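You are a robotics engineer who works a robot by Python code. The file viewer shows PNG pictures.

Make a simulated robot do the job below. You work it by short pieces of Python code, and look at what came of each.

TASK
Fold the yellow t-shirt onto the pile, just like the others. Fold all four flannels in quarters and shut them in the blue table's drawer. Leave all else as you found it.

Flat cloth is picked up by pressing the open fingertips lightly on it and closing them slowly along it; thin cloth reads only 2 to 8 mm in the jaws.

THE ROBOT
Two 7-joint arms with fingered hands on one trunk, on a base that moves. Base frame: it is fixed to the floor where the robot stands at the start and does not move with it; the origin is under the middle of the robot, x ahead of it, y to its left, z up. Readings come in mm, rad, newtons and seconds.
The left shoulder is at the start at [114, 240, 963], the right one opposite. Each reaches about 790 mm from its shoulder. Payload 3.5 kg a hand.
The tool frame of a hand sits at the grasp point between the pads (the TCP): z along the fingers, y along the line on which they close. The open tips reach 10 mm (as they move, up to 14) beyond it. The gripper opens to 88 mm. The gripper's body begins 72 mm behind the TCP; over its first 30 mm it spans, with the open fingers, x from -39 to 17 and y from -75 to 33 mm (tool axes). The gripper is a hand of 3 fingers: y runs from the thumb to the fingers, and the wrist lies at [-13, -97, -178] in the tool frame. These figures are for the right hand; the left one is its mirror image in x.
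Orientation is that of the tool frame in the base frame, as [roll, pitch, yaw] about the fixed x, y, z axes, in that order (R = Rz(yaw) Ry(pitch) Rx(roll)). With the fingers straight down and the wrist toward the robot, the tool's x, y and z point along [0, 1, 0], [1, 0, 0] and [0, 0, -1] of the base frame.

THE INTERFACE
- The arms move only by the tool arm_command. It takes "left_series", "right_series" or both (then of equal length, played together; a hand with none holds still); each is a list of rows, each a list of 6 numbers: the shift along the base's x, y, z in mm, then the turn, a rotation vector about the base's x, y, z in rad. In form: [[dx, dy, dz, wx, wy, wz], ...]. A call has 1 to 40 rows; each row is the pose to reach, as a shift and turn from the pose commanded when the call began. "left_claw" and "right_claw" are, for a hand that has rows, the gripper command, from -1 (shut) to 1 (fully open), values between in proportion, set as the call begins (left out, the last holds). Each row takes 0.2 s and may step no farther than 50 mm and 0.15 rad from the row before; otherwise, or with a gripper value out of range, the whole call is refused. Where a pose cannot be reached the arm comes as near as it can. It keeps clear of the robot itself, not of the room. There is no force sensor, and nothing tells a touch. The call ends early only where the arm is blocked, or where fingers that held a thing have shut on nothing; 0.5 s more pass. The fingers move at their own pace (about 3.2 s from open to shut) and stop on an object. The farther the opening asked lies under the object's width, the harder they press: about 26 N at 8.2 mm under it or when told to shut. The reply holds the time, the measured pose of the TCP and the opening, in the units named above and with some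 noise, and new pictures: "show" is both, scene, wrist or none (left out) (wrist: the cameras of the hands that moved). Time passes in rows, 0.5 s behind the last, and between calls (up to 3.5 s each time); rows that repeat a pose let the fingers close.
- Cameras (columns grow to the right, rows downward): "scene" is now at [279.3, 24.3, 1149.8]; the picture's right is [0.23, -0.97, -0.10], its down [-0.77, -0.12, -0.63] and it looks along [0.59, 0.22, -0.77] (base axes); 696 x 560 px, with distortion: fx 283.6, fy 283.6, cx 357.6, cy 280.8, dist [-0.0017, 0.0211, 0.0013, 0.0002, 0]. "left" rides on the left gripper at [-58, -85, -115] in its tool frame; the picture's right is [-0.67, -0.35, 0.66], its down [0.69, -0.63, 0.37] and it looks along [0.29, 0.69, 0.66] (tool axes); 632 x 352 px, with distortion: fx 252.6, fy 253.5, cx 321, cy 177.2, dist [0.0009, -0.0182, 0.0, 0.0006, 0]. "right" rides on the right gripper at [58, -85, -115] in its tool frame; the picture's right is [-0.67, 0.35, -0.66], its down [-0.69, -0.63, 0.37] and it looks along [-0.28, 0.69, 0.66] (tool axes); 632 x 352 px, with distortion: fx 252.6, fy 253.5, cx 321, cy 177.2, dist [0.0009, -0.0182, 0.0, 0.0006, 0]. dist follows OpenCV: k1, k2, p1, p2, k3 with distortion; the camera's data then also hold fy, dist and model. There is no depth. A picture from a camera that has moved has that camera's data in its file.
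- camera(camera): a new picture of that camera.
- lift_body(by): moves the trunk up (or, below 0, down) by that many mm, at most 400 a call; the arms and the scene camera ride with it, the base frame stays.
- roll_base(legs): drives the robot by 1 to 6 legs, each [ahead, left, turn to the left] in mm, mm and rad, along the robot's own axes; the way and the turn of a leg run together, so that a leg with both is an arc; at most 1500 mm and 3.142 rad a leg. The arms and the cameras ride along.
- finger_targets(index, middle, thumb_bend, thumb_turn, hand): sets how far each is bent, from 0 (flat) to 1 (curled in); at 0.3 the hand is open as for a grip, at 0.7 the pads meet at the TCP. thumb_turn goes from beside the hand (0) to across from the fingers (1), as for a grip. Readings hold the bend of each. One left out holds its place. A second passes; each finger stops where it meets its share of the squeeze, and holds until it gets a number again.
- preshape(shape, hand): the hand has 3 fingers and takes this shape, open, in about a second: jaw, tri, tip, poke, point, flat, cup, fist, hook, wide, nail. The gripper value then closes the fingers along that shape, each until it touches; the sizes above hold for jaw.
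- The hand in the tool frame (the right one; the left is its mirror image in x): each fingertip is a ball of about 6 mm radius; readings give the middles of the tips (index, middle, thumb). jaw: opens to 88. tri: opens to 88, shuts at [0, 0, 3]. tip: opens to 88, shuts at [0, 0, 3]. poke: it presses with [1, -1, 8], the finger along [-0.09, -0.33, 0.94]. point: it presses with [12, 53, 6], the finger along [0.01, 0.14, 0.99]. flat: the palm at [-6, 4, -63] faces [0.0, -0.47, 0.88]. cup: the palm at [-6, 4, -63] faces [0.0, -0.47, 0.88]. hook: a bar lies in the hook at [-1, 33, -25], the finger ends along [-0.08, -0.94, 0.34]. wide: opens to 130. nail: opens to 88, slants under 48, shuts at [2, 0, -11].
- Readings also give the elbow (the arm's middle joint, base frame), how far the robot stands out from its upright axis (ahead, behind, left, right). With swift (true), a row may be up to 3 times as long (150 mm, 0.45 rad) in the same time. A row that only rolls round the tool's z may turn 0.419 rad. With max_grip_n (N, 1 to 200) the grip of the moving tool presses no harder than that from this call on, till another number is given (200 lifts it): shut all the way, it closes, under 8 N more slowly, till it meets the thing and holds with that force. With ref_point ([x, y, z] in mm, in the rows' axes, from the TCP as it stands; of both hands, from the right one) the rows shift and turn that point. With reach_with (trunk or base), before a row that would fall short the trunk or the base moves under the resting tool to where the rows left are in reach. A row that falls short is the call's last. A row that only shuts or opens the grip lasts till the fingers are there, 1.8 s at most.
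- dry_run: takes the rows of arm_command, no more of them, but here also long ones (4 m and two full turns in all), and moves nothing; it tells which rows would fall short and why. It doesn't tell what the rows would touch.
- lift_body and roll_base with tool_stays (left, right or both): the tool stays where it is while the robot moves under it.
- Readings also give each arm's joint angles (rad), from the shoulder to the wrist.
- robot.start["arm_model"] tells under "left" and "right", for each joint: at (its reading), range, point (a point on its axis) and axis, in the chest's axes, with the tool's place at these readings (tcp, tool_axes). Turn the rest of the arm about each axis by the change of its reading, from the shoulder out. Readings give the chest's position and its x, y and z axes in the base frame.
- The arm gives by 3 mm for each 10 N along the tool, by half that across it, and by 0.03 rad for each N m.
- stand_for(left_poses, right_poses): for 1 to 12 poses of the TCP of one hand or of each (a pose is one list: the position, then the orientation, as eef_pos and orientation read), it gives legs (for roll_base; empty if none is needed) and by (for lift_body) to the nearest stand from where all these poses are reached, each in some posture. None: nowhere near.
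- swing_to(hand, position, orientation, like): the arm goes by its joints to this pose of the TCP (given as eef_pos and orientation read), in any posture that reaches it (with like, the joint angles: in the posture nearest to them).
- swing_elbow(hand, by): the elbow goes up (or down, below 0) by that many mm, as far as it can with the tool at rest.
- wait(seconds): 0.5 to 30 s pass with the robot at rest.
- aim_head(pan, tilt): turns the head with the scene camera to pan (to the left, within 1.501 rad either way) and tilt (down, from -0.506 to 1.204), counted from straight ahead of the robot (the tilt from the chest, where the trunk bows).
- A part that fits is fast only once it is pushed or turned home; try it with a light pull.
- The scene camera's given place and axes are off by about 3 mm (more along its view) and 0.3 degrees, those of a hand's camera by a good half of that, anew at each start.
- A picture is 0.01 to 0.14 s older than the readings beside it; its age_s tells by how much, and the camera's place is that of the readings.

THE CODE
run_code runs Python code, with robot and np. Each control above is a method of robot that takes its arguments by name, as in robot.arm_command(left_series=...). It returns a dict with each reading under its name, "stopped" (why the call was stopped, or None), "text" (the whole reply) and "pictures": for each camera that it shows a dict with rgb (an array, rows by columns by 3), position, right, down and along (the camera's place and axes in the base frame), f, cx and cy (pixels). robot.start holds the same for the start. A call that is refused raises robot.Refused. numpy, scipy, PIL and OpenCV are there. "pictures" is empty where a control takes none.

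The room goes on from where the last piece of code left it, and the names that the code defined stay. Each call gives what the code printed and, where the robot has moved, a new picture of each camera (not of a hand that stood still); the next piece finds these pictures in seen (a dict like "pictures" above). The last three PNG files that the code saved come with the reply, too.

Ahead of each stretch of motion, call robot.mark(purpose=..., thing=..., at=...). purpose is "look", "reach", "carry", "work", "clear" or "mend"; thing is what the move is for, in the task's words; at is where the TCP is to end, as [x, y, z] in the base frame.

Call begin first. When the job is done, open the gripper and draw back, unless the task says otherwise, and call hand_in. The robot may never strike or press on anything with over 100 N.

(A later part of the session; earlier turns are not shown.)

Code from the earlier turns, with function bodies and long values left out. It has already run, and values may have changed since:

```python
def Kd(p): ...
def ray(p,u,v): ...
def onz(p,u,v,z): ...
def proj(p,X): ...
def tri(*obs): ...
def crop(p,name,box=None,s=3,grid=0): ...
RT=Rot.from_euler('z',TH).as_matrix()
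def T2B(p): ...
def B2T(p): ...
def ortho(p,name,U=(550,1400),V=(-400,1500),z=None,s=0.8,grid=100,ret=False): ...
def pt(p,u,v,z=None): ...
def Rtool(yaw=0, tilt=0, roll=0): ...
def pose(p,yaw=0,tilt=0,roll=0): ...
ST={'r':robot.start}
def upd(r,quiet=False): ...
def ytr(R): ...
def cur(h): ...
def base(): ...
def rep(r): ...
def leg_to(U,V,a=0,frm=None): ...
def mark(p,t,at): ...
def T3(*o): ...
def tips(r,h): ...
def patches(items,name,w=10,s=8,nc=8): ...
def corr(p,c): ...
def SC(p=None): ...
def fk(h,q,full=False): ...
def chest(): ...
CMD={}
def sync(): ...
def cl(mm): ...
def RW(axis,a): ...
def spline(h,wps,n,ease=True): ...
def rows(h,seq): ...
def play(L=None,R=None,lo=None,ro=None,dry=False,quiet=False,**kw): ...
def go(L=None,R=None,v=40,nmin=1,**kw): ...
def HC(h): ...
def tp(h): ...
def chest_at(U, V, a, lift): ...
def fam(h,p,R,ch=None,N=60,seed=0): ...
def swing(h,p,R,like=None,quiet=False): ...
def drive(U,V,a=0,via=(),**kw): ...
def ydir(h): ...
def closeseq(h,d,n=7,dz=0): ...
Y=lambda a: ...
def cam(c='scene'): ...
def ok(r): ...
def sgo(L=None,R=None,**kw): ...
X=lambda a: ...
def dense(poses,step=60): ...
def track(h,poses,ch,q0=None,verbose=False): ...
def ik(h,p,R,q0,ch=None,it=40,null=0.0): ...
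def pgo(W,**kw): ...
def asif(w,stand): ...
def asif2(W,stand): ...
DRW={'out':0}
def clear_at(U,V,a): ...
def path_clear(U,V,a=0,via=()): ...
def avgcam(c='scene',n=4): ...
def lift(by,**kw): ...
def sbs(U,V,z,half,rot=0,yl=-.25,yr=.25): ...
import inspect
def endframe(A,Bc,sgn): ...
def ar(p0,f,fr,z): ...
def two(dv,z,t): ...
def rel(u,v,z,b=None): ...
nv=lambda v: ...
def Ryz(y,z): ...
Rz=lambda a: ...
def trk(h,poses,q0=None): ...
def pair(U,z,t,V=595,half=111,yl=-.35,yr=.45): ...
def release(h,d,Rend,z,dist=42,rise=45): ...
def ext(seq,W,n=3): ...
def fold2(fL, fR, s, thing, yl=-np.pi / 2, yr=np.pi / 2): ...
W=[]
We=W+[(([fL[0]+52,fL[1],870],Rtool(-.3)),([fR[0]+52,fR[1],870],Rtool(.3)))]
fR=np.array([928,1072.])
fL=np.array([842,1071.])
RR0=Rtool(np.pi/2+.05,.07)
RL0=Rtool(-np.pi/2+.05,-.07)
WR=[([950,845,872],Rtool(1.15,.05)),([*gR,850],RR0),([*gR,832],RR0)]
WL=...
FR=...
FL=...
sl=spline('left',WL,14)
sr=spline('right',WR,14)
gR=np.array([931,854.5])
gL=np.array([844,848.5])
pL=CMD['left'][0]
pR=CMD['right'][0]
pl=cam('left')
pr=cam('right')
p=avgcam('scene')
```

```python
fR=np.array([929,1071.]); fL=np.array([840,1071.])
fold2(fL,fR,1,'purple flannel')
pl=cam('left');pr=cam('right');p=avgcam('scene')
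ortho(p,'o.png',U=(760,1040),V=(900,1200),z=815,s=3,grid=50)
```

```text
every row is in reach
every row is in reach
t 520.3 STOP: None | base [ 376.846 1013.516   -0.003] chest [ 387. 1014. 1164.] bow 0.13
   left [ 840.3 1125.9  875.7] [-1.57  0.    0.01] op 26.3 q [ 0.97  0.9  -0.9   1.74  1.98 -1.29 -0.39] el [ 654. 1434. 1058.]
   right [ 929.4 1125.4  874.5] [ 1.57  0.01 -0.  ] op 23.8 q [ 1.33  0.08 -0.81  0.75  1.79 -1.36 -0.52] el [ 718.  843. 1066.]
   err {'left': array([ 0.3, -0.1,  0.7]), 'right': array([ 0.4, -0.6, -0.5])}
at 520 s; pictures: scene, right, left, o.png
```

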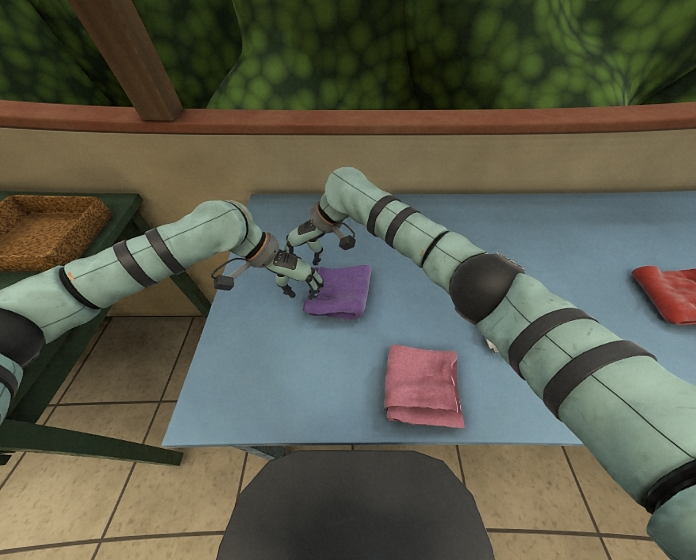

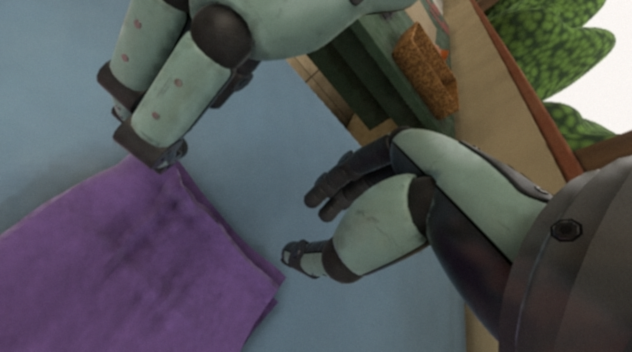

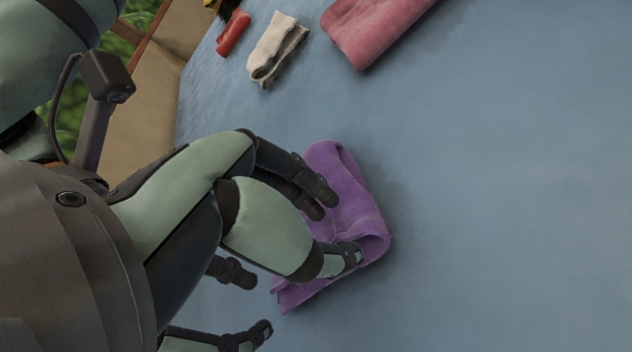

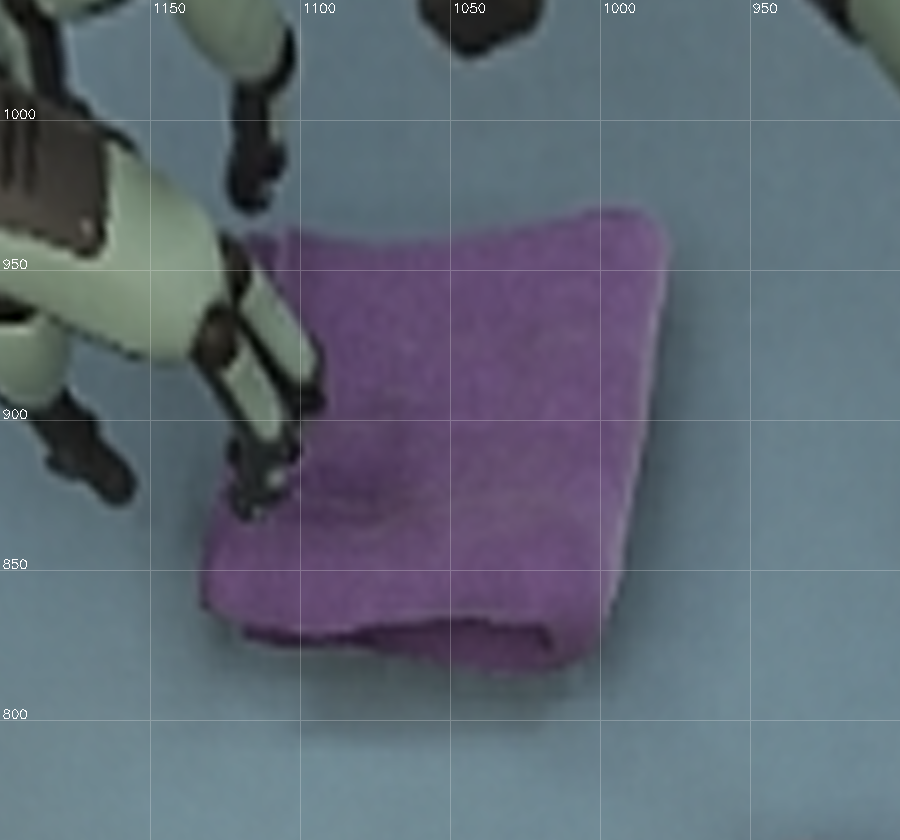

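```python
gL=np.array([893,1099.]); yw=-1.70; RL0=Rtool(yw,.2)
mark('reach','purple flannel',[*gL,815])
b=base()
sl=[CMD['left']]*2+spline('left',[([880,1112,878],Rtool(-1.66,.15)),([*gL,856],RL0)],6)
sr=spline('right',[([935,1040,915],Rtool(1.57,.1)),(rel(480,-170,935),Rtool(1.57,.4))],8)
assert ok(play(sl,sr,dry=True)); print(np.round([np.linalg.norm(a[0]-c[0]) for a,c in zip([CMD['right']]+sr,sr)]))
print([ (a[0].round(),c[0].round()) for a,c in zip(sl,sr)])
```

```text
every row is in reach
[29. 46. 43. 43. 45. 48. 38. 21.]
[(array([ 840., 1126.,  875.]), array([ 933., 1101.,  889.])), (array([ 840., 1126.,  875.]), array([ 935., 1060.,  910.])), (array([ 849., 1124.,  876.]), array([ 934., 1018.,  919.])), (array([ 862., 1121.,  878.]), array([926., 976., 925.])), (array([ 874., 1115.,  878.]), array([910., 934., 930.])), (array([ 884., 1109.,  876.]), array([888., 891., 934.])), (array([ 890., 1103.,  864.]), array([868., 859., 935.])), (array([ 893., 1099.,  856.]), array([856., 842., 935.]))]
at 520 s; pictures: scene
```

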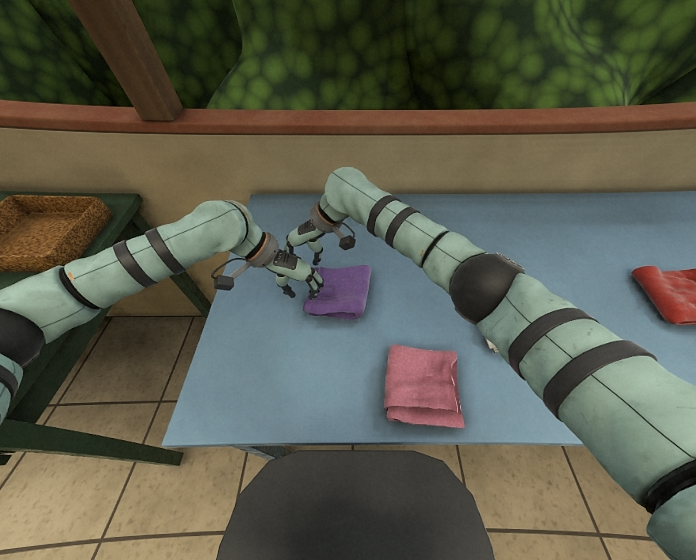

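```python
play(sl,sr,lo=54)
pl=avgcam('left');pr=avgcam('right');p=avgcam('scene')
crop(pl,'l.png',(230,80,480,352),4,20);crop(pr,'r.png',None,2,50);ortho(p,'o.png',U=(760,1040),V=(900,1200),z=815,s=3,grid=50);print(tp('left'))
```

```text
t 523.0 STOP: None | base [ 376.846 1013.516   -0.003] chest [ 386. 1012. 1164.] bow 0.13
   left [ 893.2 1099.3  856.5] [-1.7  0.2  0. ] op 54.4 q [ 0.98  0.68 -0.81  1.3   2.23 -1.4  -0.81] el [ 676. 1381. 1028.]
   right [856.3 841.4 934.4] [ 1.57  0.4  -0.  ] op 23.8 q [ 0.7   0.87 -0.39  1.6   2.38 -1.53 -0.67] el [ 603.  573. 1012.]
   err {'left': array([0.2, 0.3, 0.5]), 'right': array([-0. , -0.7, -0.6])}
[[ 883.9 1067.   859.1]
 [ 897.4 1065.8  860.4]
 [ 898.2 1131.   846.3]]
at 523 s; pictures: scene, right, left, l.png, r.png, o.png
```

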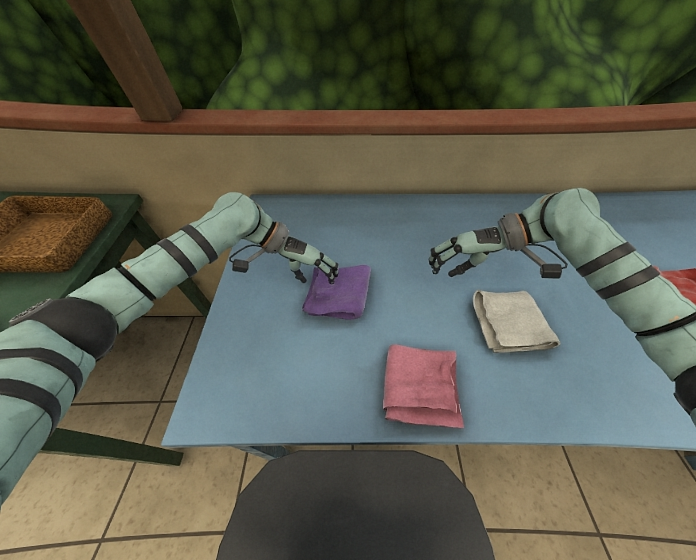

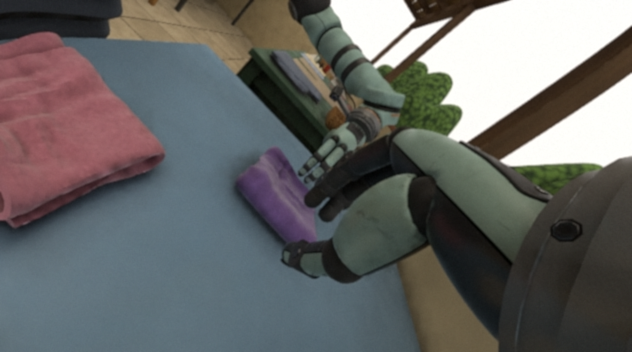

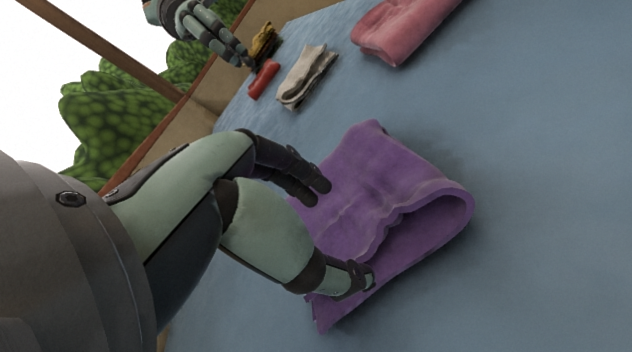

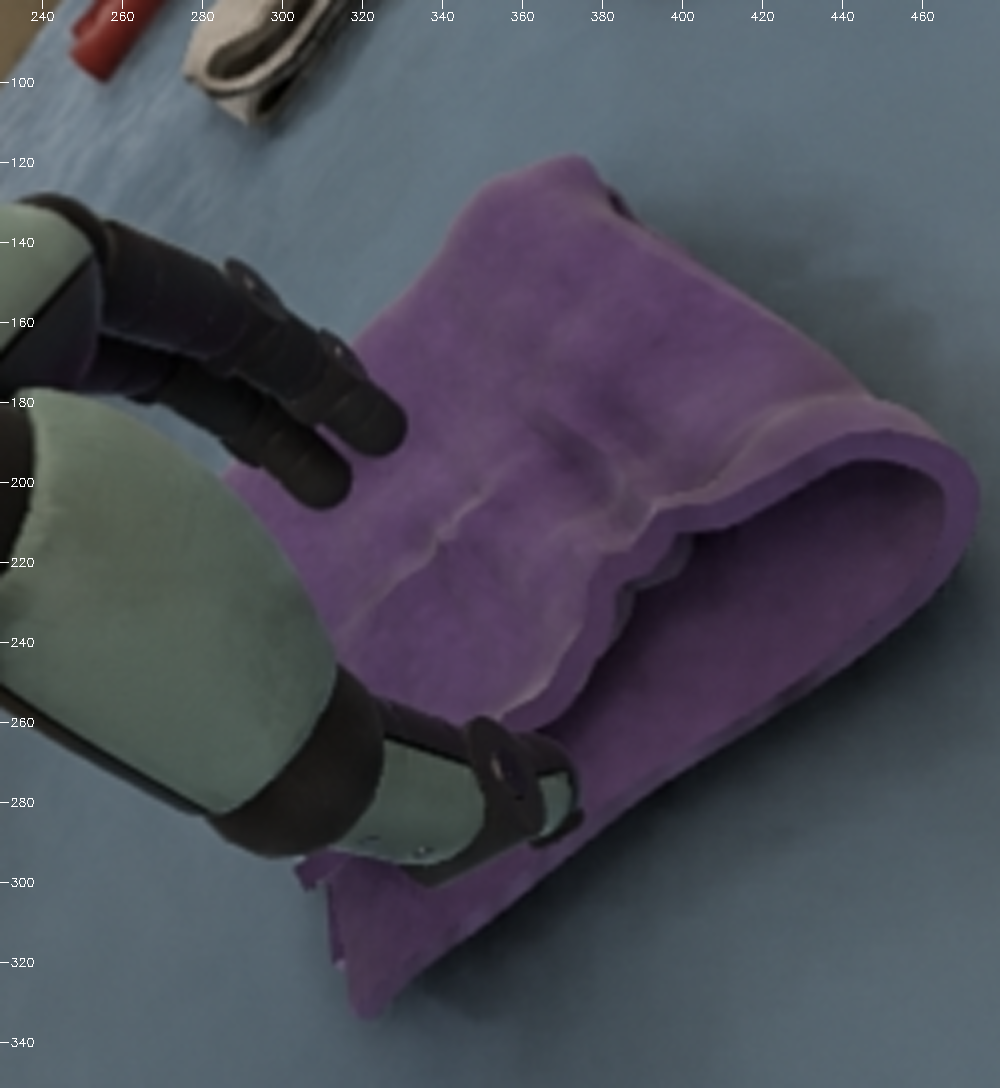

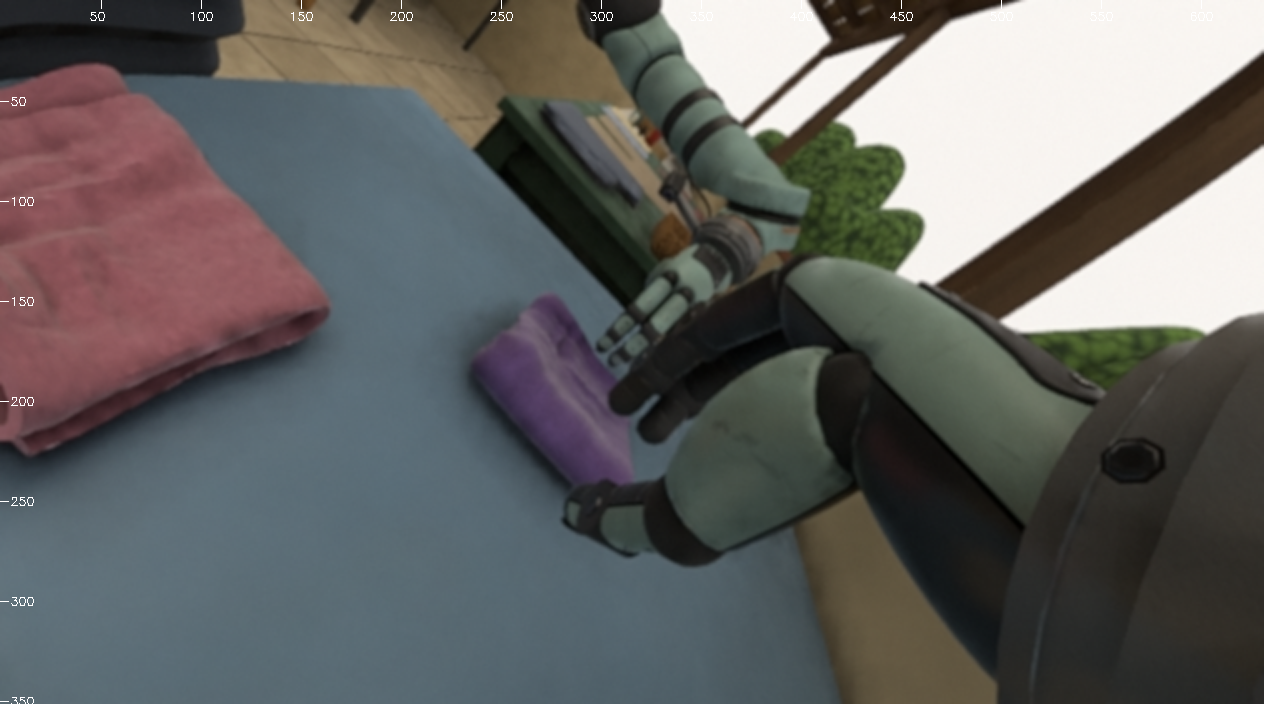

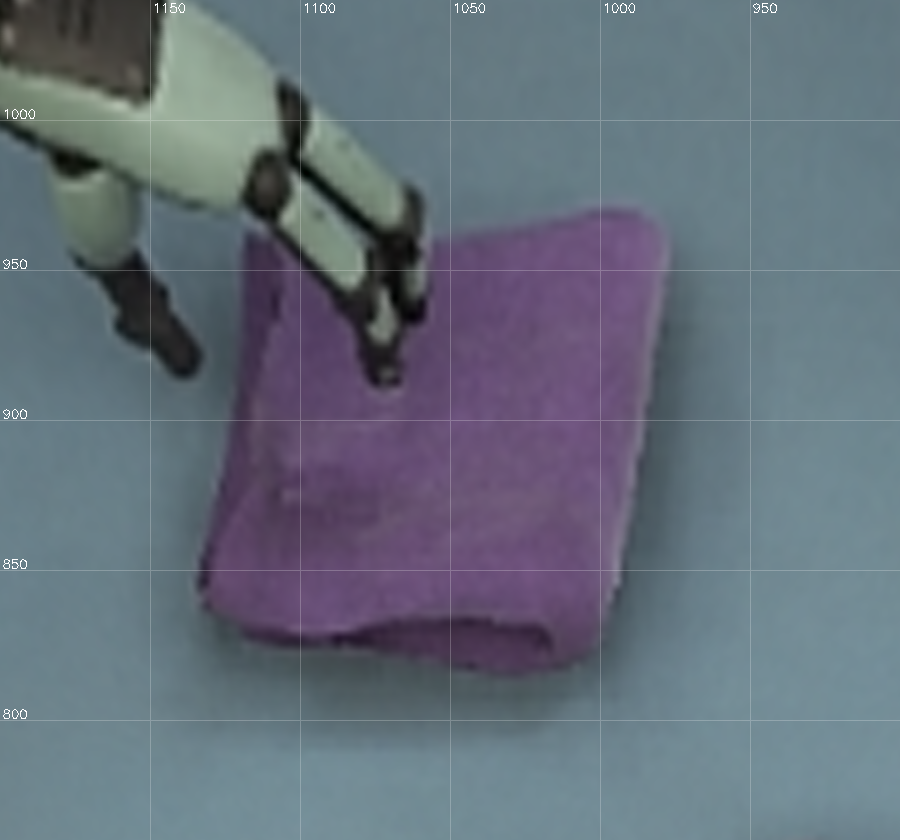

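```python
def tippose(F,yaw,op,zf=818,zt=805.5,tmax=.42):
    d=op+12; t=min(np.arcsin((zf-zt)/d),tmax); R_=Rtool(yaw,t); T=RT.T@R_
    p_=np.array([F[0],F[1],zt+d*np.sin(t)])-T[:,1]*d/2-T[:,2]*3
    return p_,R_
def sandwich(F,yaw,op0=54,n=10):
    return [tippose(F,yaw,max(op0-5.5*(i+1),12)) for i in range(n)]
F=np.array([899,1066.]); yw=-1.66
w=tippose(F,yw,54); print(w[0])
go([(w[0]+[0,0,22],w[1]),w],None,v=11); print(tp('left'))
crop(cam('left'),'l0.png',(230,80,480,352),3,20)
play(sandwich(F,yw),None,lo=0,max_grip_n=15); print(tp('left'))
crop(cam('left'),'l1.png',(230,80,480,352),3,20)
mark('carry','purple flannel',[510,-90,660])
pL,RL=CMD['left']
go([(pL+[0,0,8],RL),(pL+[-1,-8,50],RL)],None,v=14)
crop(cam('left'),'l.png',(230,80,480,352),3,20)
```

```text
[ 901.937 1098.84   814.696]
t 524.1 STOP: None | base [ 376.846 1013.516   -0.003] chest [ 386. 1012. 1164.] bow 0.12
   left [ 901.6 1099.2  816.8] [-1.66  0.2   0.01] op 54.4 q [ 0.95  0.61 -0.81  1.18  2.17 -1.36 -0.9 ] el [ 672. 1365. 1011.]
   right [855.8 841.2 934.5] [ 1.57  0.4  -0.  ] op 23.8 q [ 0.69  0.87 -0.39  1.6   2.38 -1.53 -0.67] el [ 603.  573. 1012.]
   err {'left': array([-0.3,  0.4,  2.1])}
[[ 893.5 1066.5  819.1]
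 [ 907.  1065.8  820.5]
 [ 905.4 1131.1  806.9]]
t 526.6 STOP: None | base [ 376.846 1013.516   -0.003] chest [ 385. 1011. 1164.] bow 0.12
   left [ 900.9 1078.1  817.2] [-1.66  0.42  0.01] op 5.4 q [ 0.88  0.53 -0.69  1.07  2.33 -1.39 -1.08] el [ 664. 1349.  988.]
   right [856.  840.9 934.3] [ 1.57  0.4  -0.  ] op 23.8 q [ 0.7   0.86 -0.39  1.6   2.38 -1.53 -0.67] el [ 605.  574. 1012.]
   err {'left': array([ 0.9, -0. ,  4.1])}
[[ 895.2 1069.9  815.4]
 [ 910.7 1068.8  816.8]
 [ 902.8 1090.   809.3]]
t 527.9 STOP: None | base [ 376.846 1013.516   -0.003] chest [ 387. 1012. 1164.] bow 0.13
   left [ 899.8 1070.7  863.3] [-1.66  0.42  0.  ] op 1.8 q [ 0.93  0.61 -0.72  1.22  2.34 -1.35 -0.95] el [ 669. 1366. 1007.]
   right [856.4 841.3 934.4] [ 1.57  0.4  -0.  ] op 23.8 q [ 0.7   0.87 -0.39  1.6   2.38 -1.53 -0.66] el [ 604.  573. 1012.]
   err {'left': array([0.7, 0.6, 0.2])}
at 528 s; pictures: scene, left, l0.png, l1.png, l.png
```

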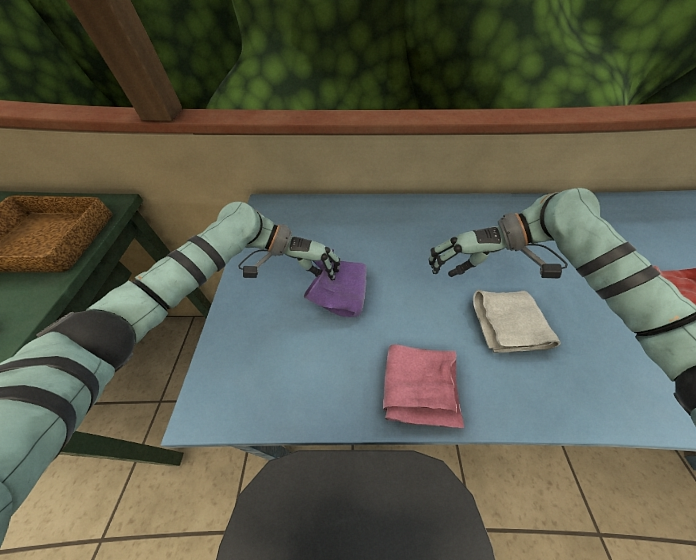

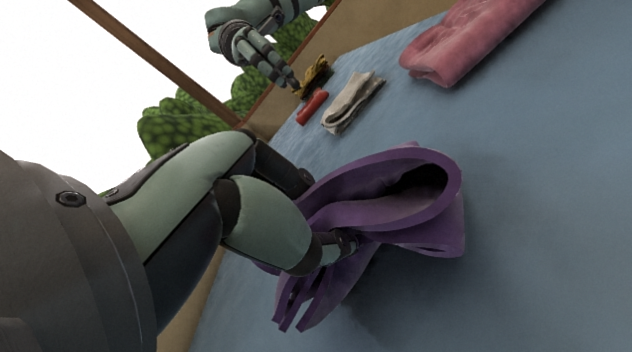

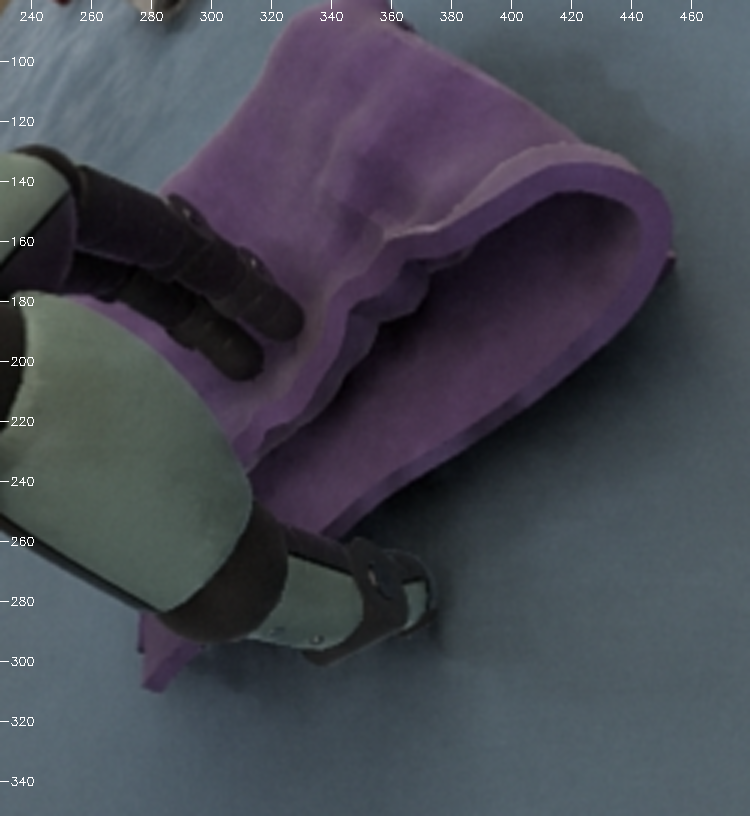

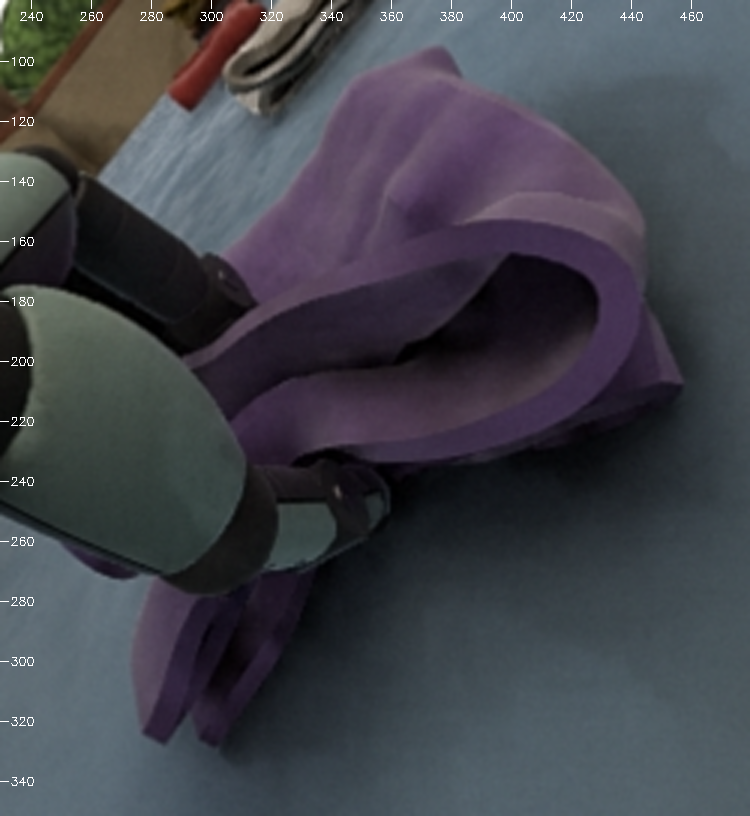

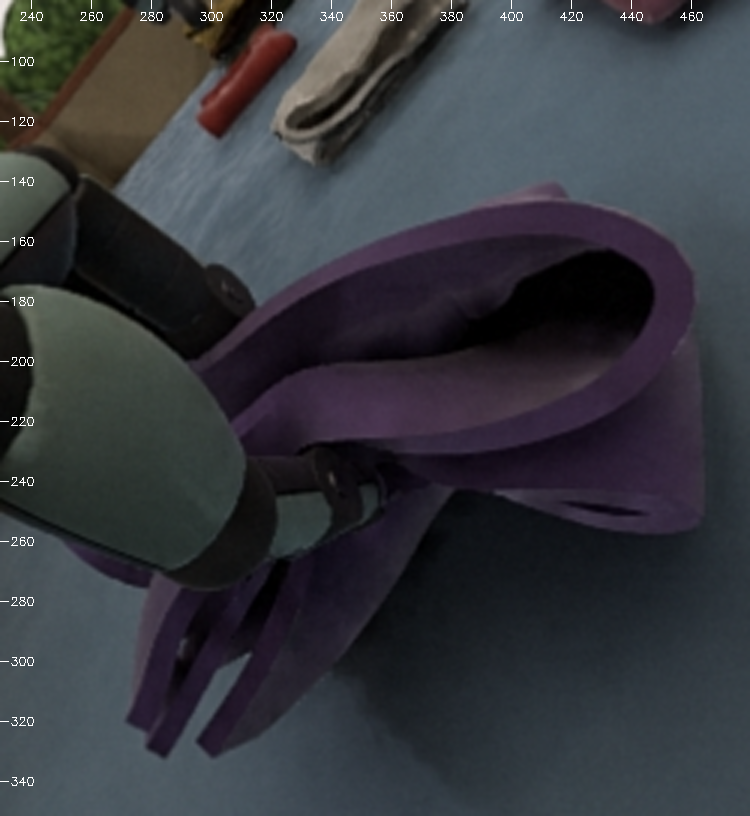

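```python
sgo([([895,1065,930],Rtool(-1.6,.42)),([870,1110,1010],Rtool(-1.0,.42)),(rel(470,160,1045),Rtool(-.35,.42))],None,v=30)
pl=avgcam('left');pr=avgcam('right');p=avgcam('scene')
crop(pl,'l.png',(230,80,520,352),3,20);crop(p,'s.png',(150,180,380,380),4,20)
```

```text
every row is in reach
t 532.1 STOP: None | base [ 376.846 1013.516   -0.003] chest [ 386. 1012. 1164.] bow 0.13
   left [ 847.4 1172.6 1046.3] [-0.35  0.42  0.  ] op 0.4 q [ 0.86  1.21 -0.6   2.43  1.02 -1.4   1.44] el [ 598. 1502. 1107.]
   right [856.3 841.7 934.4] [ 1.57  0.4  -0.  ] op 23.8 q [ 0.7   0.87 -0.39  1.6   2.38 -1.53 -0.67] el [ 605.  574. 1011.]
   err {'left': array([0. , 0.5, 1.3])}
at 532 s; pictures: scene, left, l.png, s.png
```

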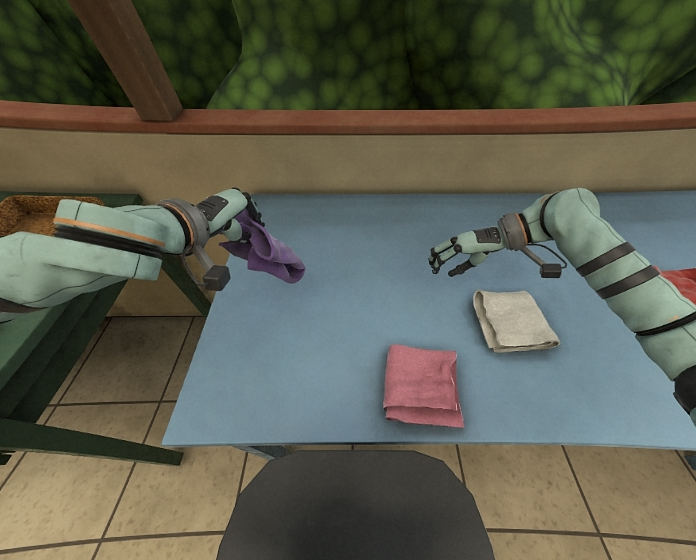

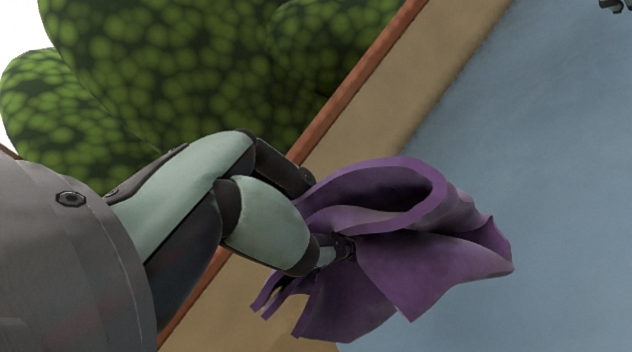

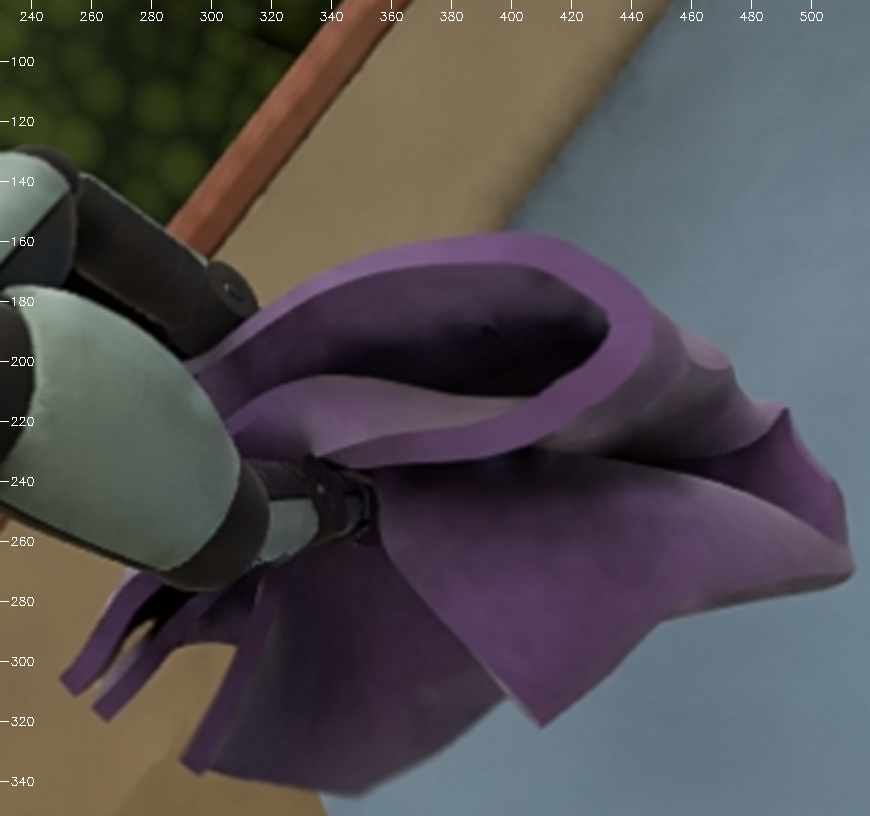

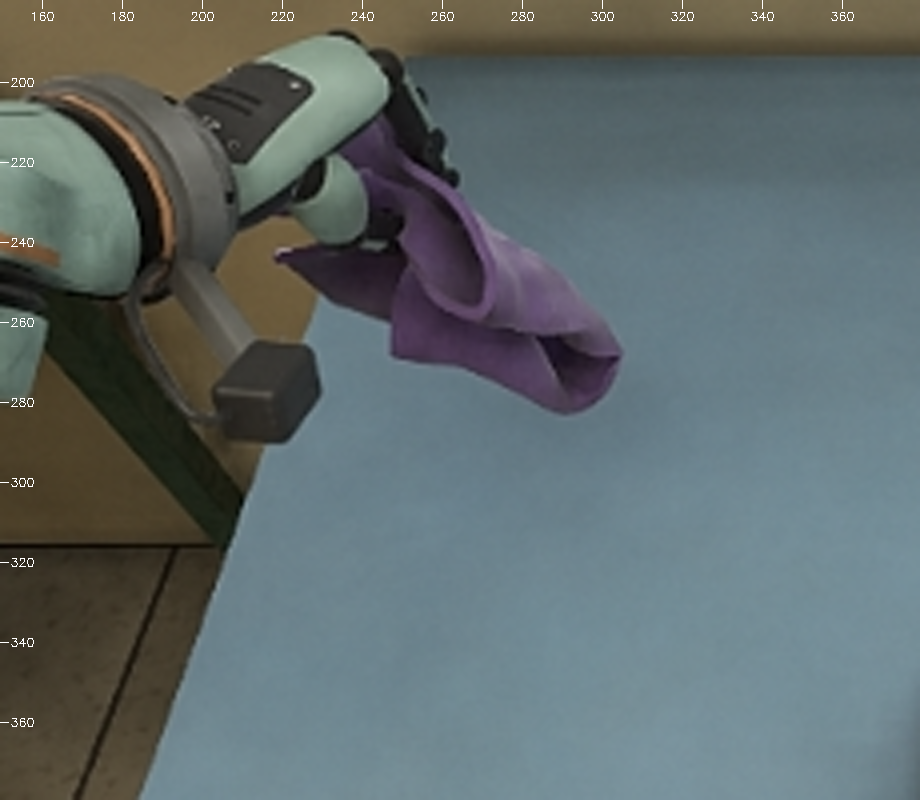

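```python
pl2=avgcam('left');crop(pl2,'l.png',(230,80,520,352),3,20)
print(np.abs(pl2['rgb'].astype(int)-pl['rgb']).mean(), ST['r']['left_fingertips'],ST['r']['left_bend'])
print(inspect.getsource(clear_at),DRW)
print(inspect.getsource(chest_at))
for st in [(350,405,-1.57),(345,410,-1.3),(330,415,-1.0)]:
    print(st,path_clear(*st,via=[(345,700,0)]).round()[::4])
    Rh=Rtool(0,.95)
    W=[([500,-14,790],Rh),([565,-14,690],Rh),([400,-14,690],Rh),([240,-14,690],Rh)]
    go(None,[asif(w,st) for w in W],dry=True)
```

```text
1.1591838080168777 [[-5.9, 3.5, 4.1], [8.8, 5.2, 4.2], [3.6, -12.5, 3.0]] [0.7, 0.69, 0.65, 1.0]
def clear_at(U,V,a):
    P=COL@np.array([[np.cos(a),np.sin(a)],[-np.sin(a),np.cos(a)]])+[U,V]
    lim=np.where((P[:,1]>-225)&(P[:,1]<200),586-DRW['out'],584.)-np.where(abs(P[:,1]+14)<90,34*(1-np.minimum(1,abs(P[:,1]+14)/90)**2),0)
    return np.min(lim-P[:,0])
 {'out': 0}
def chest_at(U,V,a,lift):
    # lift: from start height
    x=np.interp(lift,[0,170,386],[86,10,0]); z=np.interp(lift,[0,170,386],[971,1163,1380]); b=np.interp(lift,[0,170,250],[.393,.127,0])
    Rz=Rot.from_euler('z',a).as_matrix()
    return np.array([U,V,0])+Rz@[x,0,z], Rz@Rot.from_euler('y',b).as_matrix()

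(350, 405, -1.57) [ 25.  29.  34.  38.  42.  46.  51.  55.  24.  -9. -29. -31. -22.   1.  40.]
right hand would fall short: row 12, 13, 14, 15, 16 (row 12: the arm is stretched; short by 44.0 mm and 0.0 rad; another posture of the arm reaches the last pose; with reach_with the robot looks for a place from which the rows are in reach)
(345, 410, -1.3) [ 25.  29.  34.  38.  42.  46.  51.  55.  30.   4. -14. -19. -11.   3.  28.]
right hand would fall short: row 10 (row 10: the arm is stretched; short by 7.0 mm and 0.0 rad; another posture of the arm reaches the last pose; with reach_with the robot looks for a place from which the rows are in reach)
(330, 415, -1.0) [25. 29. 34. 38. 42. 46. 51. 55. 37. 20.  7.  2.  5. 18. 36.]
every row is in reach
at 533 s; pictures: scene, l.png
```

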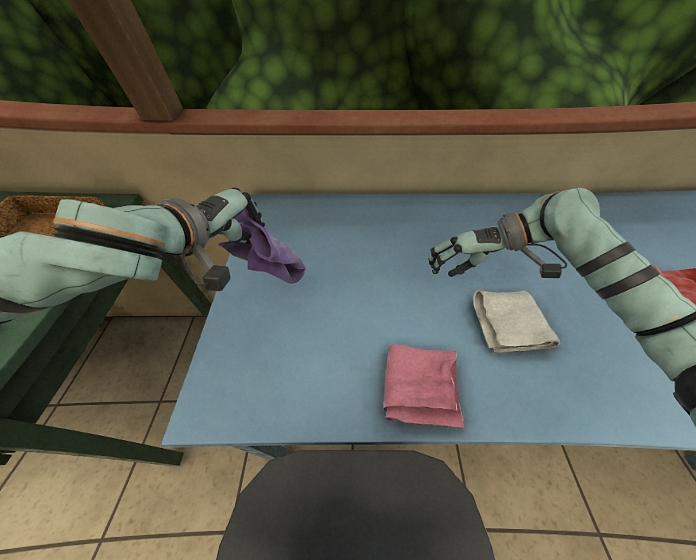

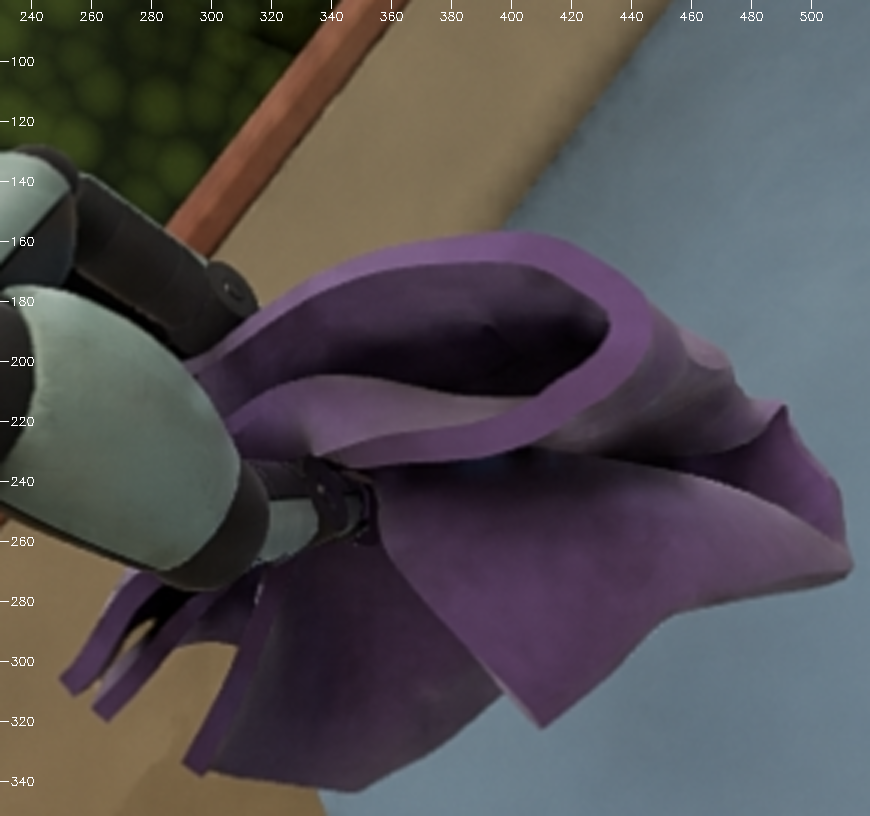

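```python
for st in [(40,270,0),(40,300,0),(30,280,-.15)]:
  for t in (.8,1.0):
    print(st,t,path_clear(*st).min().round())
    Rh=Rtool(0,t)
    W=[([490,-14,790],Rh),([565,-14,690],Rh),([400,-14,690],Rh),([240,-14,690],Rh)]
    go(None,[asif(w,st) for w in W],dry=True)
    if st[1]==270: print(track('right',[asif(w,st) for w in W],chest(),verbose=True))
st=(40,-14,0)
for U_ in (510,362):
    W=[([U_,120,900],Rtool(-1.57,-.2)),([U_,150,740],Rtool(-1.57,-.45)),([U_,60,655],Rtool(-1.57,-.5)),([U_,10,660],Rtool(-1.57,-.1))]
    go([asif(w,st) for w in W],None,dry=True);print(track('left',[asif(w,st) for w in W],chest(),verbose=True))
```

```text
(40, 270, 0) 0.8 35.0
every row is in reach
   right [826. 728. 790.] 0.0 [-0.21  0.03  0.1   1.91  0.88 -0.24 -0.69] [347. 758. 866.]
   right [901. 728. 690.] 0.1 [ 0.11  0.32 -0.23  1.28  0.86  0.33 -0.66] [450. 684. 871.]
   right [736. 728. 690.] 0.0 [-0.35  0.4  -0.31  1.66  0.77  0.49 -0.69] [305. 665. 900.]
   right [576. 729. 690.] 0.0 [-0.69  0.53 -0.46  1.73  0.52  0.89 -0.67] [216. 646. 969.]
  0.1/0.44
(40, 270, 0) 1.0 35.0
right hand would fall short: row 24, 25, 26 (row 24: the arm would meet the robot's body; short by 24.0 mm and 0.0 rad; another posture of the arm reaches the last pose; with reach_with the robot looks for a place from which the rows are in reach)
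   right [826. 728. 790.] 0.1 [-0.17 -0.2   0.32  1.78  2.05 -0.51 -1.89] [364. 823. 867.]
   right [901. 728. 690.] 0.0 [ 0.26 -0.2   0.68  1.08  2.36 -0.85 -2.29] [483. 816. 866.]
   right [736. 728. 690.] 0.0 [-0.2  -0.36  0.62  1.48  2.38 -1.06 -2.09] [357. 862. 878.]
   right [576. 729. 690.] 0.0 [-0.57 -0.38  0.57  1.53  2.66 -1.4  -2.03] [268. 877. 918.]
  0.1/0.02
(40, 300, 0) 0.8 35.0
every row is in reach
(40, 300, 0) 1.0 35.0
right hand would fall short: row 25, 26 (row 25: the arm would meet the robot's body; short by 13.0 mm and 0.0 rad; another posture of the arm reaches the last pose; with reach_with the robot looks for a place from which the rows are in reach)
(30, 280, -0.15) 0.8 33.0
every row is in reach
(30, 280, -0.15) 1.0 33.0
every row is in reach
every row is in reach
   left [ 847. 1146.  900.] 0.0 [ 1.15  0.93 -1.02  1.72  2.01 -1.43 -0.24] [ 676. 1426. 1099.]
   left [ 847. 1176.  740.] 0.0 [ 1.    0.72 -1.19  1.43  1.65 -1.36 -0.32] [ 672. 1385. 1029.]
   left [ 847. 1086.  655.] 0.0 [ 1.    0.31 -1.25  0.97  1.48 -1.25 -0.38] [ 678. 1271.  982.]
   left [ 847. 1036.  660.] 0.0 [ 0.89  0.32 -1.06  0.98  1.65 -1.04 -0.76] [ 658. 1285.  960.]
  0.0/0.15
every row is in reach
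   left [ 699. 1147.  900.] 0.0 [ 0.99  1.14 -1.02  2.33  1.78 -1.34  0.14] [ 624. 1480. 1102.]
   left [ 699. 1177.  740.] 0.0 [ 0.8   0.91 -1.25  2.03  1.37 -1.39  0.1 ] [ 615. 1446. 1018.]
   left [ 699. 1087.  655.] 0.0 [ 0.78  0.51 -1.34  1.64  1.2  -1.39  0.14] [ 629. 1345.  950.]
   left [ 699. 1037.  660.] 0.0 [ 0.67  0.55 -1.23  1.65  1.2  -0.96 -0.22] [ 601. 1364.  937.]
  0.0/0.08
at 533 s; pictures: scene
```

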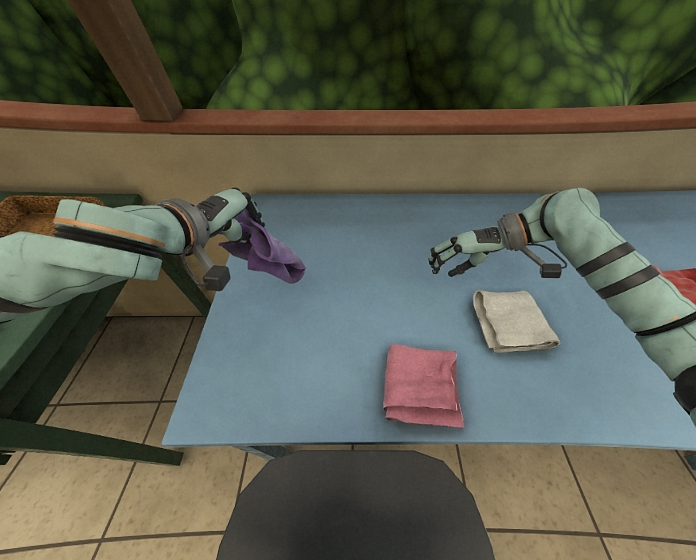

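```python
mark('reach',"blue table's drawer",[565,-14,690])
drive(30,300,0)
Rh=Rtool(0,.8)
sgo(None,[([495,50,860],Rtool(.7,.6)),([495,-14,755],Rh)],v=45)
pl=avgcam('left');pr=avgcam('right');p=avgcam('scene')
crop(pr,'r.png',None,2,50);crop(p,'s.png',(380,250,640,420),5,20)
```

```text
t 537.0 STOP: None | base [ 31.249 303.765   0.001] chest [  38.  296. 1164.] bow 0.12
   left [ 499.3  461.5 1046.5] [-0.34  0.42  0.01] op 0.4 q [ 0.86  1.21 -0.6   2.43  1.02 -1.4   1.44] el [ 247.  789. 1107.]
   right [511.4 131.1 934.5] [ 1.58  0.4  -0.  ] op 23.8 q [ 0.7   0.86 -0.39  1.59  2.38 -1.53 -0.67] el [ 263. -137. 1011.]
every row is in reach
t 540.6 STOP: None | base [ 27.716 297.764   0.009] chest [  39.  300. 1164.] bow 0.12
   left [ 500.6  464.3 1045.5] [-0.34  0.42  0.  ] op 0.4 q [ 0.86  1.21 -0.6   2.43  1.02 -1.4   1.44] el [ 248.  790. 1106.]
   right [495.4 -12.9 755.3] [-0.    0.79  0.  ] op 23.8 q [-0.17  0.25  0.01  1.74  1.01 -0.02 -0.75] el [ 18. -15. 873.]
   err {'right': array([0.4, 1.1, 0.3])}
at 541 s; pictures: scene, right, left, r.png, s.png
```

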